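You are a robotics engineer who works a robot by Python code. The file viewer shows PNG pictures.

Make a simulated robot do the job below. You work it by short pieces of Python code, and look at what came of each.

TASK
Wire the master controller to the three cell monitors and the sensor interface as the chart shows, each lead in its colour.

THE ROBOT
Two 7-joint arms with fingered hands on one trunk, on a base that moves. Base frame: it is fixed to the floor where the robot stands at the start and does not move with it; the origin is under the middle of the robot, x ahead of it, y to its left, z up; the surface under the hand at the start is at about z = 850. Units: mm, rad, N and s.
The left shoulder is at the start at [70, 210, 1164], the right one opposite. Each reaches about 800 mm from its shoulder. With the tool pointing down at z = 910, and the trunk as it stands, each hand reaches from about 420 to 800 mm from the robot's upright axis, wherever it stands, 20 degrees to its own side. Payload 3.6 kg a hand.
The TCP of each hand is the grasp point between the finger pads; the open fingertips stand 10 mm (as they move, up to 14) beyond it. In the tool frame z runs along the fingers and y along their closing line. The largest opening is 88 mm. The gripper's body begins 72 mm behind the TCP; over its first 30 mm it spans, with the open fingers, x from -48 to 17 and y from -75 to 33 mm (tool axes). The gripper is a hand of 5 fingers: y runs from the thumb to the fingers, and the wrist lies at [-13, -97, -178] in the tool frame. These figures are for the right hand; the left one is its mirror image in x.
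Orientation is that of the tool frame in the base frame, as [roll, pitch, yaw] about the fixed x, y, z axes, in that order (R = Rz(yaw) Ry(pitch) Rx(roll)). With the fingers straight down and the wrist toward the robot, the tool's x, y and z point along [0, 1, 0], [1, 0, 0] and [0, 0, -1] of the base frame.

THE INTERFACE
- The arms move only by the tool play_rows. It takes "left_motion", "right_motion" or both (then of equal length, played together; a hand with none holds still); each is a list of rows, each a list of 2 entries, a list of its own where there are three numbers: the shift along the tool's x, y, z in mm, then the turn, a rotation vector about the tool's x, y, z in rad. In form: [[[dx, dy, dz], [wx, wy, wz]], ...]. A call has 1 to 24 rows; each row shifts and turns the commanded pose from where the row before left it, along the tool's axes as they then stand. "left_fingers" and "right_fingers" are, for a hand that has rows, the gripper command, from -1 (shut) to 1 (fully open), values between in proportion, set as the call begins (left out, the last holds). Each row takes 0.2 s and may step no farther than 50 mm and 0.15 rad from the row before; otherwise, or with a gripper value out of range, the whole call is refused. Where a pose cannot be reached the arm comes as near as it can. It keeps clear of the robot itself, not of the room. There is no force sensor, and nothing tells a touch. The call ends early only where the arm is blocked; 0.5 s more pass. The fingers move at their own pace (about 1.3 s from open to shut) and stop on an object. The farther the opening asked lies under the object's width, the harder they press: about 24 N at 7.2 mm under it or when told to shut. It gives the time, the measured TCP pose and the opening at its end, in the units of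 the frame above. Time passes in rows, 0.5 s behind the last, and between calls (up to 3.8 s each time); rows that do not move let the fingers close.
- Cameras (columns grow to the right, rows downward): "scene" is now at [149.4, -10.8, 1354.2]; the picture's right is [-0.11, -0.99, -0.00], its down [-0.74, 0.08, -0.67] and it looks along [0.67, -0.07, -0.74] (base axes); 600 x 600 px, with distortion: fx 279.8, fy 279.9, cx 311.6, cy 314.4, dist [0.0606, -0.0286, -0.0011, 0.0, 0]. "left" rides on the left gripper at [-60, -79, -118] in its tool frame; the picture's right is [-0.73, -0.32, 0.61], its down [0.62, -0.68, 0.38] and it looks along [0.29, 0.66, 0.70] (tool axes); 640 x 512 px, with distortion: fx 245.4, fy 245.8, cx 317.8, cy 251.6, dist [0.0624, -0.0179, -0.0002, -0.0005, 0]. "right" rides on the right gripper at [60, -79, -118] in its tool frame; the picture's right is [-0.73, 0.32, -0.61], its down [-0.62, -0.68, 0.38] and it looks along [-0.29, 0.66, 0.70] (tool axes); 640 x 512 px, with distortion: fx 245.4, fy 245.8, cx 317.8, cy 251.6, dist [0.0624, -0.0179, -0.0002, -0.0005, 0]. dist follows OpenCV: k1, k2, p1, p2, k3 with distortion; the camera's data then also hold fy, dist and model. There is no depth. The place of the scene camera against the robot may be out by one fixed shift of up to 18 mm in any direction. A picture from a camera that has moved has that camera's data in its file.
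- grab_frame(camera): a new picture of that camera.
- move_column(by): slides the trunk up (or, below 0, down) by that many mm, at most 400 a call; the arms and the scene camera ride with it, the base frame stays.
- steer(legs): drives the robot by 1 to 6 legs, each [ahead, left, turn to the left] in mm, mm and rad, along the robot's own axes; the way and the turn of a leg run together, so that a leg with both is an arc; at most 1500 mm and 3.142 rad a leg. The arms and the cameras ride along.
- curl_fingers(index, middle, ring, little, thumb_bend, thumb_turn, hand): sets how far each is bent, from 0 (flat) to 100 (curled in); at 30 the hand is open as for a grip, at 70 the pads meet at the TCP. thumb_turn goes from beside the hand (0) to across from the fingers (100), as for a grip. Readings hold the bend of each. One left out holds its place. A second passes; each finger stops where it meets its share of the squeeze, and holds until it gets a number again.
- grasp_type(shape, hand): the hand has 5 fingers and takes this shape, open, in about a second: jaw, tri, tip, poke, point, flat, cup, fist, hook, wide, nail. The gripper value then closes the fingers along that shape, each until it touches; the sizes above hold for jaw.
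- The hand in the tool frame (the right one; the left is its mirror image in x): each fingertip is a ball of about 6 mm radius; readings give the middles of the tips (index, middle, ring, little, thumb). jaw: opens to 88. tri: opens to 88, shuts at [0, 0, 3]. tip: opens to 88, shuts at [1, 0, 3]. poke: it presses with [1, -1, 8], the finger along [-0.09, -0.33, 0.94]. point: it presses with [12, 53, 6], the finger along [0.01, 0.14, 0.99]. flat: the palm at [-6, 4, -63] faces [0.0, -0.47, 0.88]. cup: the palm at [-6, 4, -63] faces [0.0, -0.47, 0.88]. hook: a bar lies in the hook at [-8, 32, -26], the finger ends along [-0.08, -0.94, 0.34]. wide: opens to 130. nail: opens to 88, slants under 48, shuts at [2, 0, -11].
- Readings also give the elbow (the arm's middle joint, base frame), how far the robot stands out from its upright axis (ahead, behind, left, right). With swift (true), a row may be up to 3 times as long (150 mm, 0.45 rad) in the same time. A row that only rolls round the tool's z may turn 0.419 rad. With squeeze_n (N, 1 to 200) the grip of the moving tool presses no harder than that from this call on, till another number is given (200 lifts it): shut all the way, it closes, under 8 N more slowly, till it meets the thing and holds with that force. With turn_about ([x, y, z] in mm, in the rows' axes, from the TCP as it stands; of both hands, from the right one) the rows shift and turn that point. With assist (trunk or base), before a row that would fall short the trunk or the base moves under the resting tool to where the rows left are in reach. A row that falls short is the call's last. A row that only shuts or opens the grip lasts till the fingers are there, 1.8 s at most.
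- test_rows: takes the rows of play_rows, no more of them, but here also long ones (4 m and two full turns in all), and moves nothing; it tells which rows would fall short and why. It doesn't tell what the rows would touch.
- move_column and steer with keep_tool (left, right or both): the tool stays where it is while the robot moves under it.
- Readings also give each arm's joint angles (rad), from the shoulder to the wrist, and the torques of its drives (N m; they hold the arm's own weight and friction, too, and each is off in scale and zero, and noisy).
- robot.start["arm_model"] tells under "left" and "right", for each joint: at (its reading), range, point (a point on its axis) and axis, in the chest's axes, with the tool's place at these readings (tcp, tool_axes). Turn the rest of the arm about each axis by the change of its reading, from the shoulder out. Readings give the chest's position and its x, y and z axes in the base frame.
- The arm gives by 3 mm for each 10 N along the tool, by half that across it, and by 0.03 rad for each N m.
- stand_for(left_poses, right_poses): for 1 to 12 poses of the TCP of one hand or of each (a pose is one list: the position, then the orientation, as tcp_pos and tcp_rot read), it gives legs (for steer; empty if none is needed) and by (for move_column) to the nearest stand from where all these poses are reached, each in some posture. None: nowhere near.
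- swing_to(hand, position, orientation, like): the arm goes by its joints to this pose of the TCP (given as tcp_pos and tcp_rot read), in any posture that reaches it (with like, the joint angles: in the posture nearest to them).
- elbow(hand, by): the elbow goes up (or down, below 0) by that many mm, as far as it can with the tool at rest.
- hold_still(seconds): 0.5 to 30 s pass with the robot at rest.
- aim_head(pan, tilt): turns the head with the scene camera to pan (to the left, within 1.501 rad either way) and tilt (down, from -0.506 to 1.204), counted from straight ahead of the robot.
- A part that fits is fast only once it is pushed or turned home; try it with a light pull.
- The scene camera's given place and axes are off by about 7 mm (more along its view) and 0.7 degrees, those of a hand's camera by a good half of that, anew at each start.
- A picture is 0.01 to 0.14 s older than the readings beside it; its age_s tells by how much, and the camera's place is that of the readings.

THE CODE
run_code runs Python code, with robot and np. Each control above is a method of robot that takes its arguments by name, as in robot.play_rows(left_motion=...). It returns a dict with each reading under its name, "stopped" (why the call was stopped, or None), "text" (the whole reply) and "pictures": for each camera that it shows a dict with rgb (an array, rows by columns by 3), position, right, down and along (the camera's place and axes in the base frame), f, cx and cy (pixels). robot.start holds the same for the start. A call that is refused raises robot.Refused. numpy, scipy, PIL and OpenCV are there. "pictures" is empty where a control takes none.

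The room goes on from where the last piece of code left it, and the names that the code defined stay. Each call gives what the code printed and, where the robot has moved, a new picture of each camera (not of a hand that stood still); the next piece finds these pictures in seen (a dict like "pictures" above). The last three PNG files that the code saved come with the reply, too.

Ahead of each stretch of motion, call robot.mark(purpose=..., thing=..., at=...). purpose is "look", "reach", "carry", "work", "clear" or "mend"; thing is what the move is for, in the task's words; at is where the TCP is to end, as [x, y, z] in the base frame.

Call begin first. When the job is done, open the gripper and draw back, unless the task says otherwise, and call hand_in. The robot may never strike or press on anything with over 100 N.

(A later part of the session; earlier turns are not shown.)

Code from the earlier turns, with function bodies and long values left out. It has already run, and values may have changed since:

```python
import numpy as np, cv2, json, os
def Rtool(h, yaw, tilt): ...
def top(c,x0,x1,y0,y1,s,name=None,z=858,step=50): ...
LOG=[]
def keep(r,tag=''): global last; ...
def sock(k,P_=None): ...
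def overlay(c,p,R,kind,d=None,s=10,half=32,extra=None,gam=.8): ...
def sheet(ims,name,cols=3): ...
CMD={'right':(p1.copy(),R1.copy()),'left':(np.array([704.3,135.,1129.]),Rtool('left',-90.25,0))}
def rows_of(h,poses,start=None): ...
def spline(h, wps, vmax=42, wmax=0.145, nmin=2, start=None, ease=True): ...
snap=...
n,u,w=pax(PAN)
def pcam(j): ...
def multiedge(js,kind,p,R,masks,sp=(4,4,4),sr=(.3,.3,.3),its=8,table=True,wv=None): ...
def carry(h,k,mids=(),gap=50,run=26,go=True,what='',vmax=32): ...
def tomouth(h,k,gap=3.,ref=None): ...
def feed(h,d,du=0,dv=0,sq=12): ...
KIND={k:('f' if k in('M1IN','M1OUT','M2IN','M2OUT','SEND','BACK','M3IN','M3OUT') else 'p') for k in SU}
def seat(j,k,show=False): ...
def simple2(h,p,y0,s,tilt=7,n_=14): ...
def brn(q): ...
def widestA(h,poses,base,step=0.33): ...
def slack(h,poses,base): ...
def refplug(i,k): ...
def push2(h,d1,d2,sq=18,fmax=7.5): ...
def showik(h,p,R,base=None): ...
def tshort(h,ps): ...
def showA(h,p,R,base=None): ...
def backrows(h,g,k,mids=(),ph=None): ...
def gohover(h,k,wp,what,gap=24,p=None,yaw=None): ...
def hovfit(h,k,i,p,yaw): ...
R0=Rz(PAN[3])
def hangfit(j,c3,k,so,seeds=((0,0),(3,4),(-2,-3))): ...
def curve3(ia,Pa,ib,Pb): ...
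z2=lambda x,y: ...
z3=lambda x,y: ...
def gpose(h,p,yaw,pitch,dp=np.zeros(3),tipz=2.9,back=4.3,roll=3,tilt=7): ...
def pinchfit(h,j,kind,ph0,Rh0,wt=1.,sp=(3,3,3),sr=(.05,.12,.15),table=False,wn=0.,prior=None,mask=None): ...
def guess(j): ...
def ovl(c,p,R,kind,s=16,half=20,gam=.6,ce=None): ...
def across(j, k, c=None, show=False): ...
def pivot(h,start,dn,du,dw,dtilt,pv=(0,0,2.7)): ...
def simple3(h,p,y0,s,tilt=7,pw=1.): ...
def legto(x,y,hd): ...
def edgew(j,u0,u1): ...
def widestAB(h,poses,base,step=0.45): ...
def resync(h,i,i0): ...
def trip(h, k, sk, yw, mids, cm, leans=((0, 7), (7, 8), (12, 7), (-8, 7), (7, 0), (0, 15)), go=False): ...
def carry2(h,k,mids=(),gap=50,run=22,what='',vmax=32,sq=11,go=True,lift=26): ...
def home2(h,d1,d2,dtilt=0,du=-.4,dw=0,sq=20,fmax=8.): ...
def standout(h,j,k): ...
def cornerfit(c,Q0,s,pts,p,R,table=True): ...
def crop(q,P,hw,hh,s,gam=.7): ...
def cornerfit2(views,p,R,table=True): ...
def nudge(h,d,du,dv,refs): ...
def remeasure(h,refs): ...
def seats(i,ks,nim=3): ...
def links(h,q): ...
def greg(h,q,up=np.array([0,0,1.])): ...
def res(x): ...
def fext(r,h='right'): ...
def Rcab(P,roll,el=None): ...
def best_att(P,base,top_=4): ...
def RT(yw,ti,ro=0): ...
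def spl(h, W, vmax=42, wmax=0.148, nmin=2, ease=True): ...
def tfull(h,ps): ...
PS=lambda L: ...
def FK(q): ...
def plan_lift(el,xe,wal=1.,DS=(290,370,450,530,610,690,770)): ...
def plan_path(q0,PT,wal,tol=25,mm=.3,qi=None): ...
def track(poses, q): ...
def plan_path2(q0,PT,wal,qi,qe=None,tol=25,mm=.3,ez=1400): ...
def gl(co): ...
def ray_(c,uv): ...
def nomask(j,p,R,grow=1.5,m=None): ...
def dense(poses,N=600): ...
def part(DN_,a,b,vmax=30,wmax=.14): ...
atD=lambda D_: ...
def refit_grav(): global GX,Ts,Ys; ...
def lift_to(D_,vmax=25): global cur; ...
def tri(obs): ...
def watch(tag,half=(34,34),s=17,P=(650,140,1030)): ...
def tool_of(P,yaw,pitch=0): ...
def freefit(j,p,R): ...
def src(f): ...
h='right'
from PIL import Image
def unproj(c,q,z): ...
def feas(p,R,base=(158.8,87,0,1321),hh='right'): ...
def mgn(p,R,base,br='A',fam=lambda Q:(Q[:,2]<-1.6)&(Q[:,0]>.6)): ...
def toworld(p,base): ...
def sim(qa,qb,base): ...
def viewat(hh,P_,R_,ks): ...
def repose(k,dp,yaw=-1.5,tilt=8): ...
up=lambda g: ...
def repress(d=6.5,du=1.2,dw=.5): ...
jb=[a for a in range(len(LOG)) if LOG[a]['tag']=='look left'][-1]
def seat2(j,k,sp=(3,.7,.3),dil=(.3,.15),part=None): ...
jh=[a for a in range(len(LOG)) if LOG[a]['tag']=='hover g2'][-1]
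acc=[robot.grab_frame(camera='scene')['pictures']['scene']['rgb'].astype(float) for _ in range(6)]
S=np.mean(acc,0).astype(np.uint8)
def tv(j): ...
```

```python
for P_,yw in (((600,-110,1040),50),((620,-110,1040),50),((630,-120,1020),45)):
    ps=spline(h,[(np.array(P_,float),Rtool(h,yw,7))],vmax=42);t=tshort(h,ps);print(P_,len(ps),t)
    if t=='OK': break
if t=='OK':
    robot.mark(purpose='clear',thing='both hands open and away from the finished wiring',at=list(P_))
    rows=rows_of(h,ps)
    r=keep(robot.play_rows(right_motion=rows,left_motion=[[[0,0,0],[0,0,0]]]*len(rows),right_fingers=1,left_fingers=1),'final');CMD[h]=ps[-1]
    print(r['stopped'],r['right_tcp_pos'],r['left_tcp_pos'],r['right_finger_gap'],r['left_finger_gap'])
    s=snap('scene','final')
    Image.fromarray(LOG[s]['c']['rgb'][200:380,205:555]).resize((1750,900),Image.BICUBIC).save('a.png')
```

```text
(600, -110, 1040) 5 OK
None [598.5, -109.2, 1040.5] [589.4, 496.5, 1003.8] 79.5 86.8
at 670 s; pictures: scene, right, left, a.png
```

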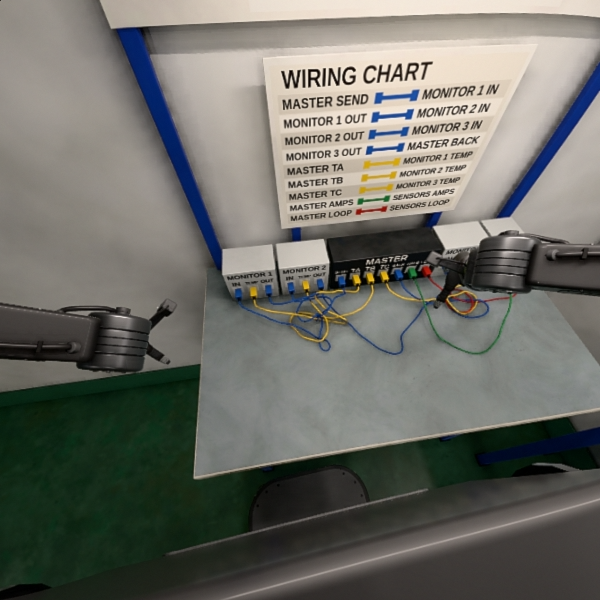

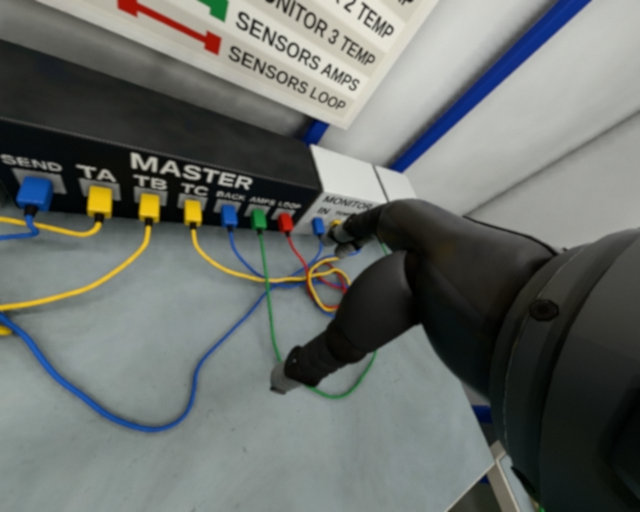

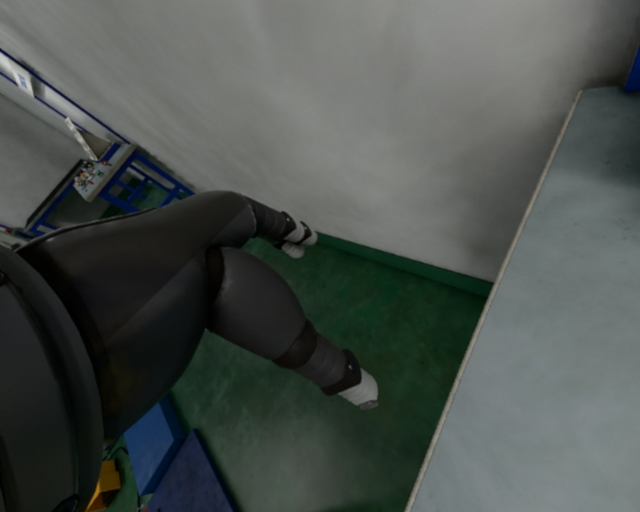

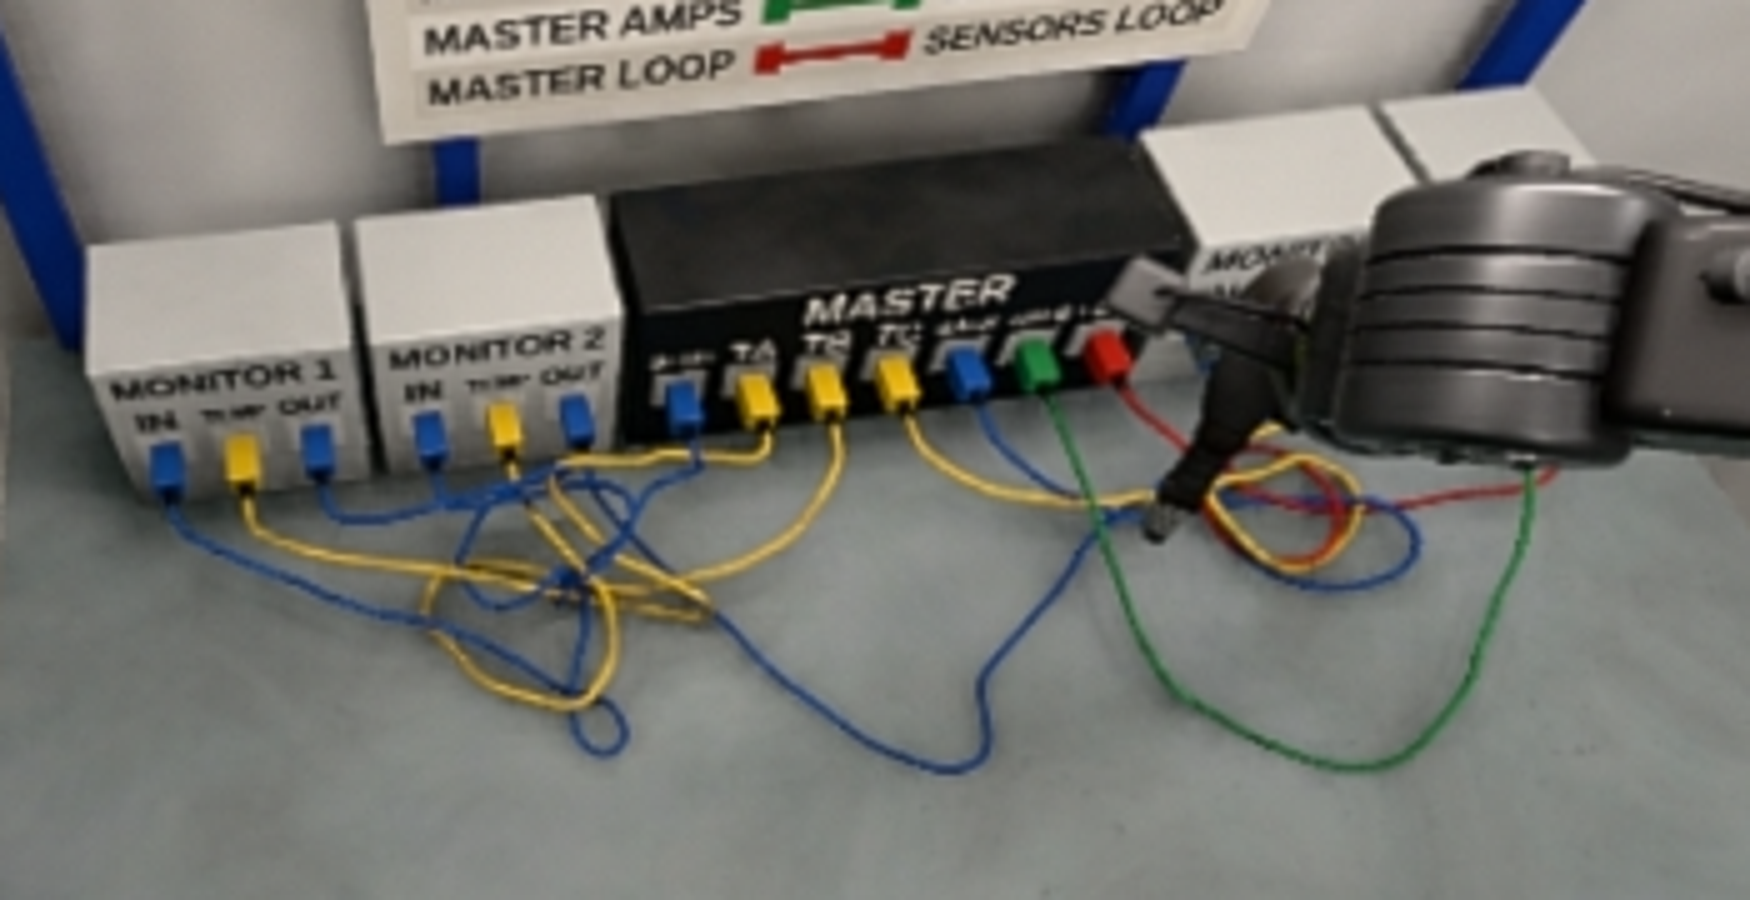

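```python
js=[a for a in range(len(LOG)) if LOG[a]['tag'] in('so AMPS','clear AMPS') and LOG[a]['cam']=='right'];print(js)
ims=[]
for j in js:
    for k in ('SAMPS','SLOOP','M3OUT'):
        try:
            print(j,k,seat2(j,k))
        except Exception as ex: print(j,k,'x')
j=js[-1];sheet([overlay(pcam(j),sock(k)-n*14.4,R0,KIND[k],s=16,half=19,gam=.7) for k in ('M3OUT','SAMPS','SLOOP')],'a.png')
```

```text
[325, 332]
325 SAMPS 1.23 (u0.1 w0.1 y-0.8 d0.28 n59)
325 SLOOP 0.86 (u1.0 w0.6 y-0.4 d0.09 n50)
325 M3OUT -1.22 (u-0.1 w-0.0 y-0.4 d0.35 n63)
332 SAMPS 2.02 (u0.1 w0.0 y-0.2 d0.29 n37)
332 SLOOP 1.76 (u-0.2 w-0.1 y-0.0 d0.24 n32)
332 M3OUT -0.30 (u-0.7 w-0.3 y0.7 d0.37 n42)
at 670 s; pictures: a.png
```

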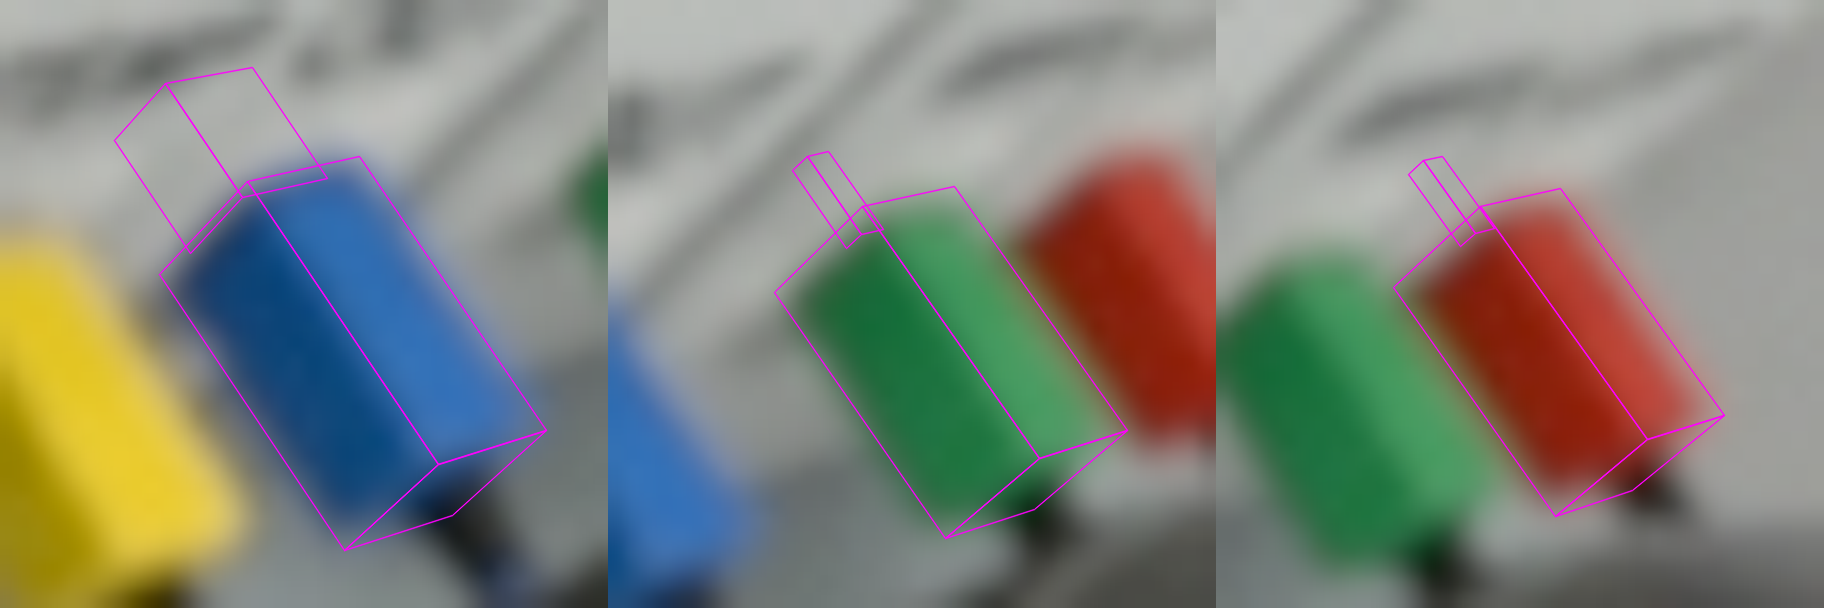

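Request:
hand_in()

```text
Handed in.
```

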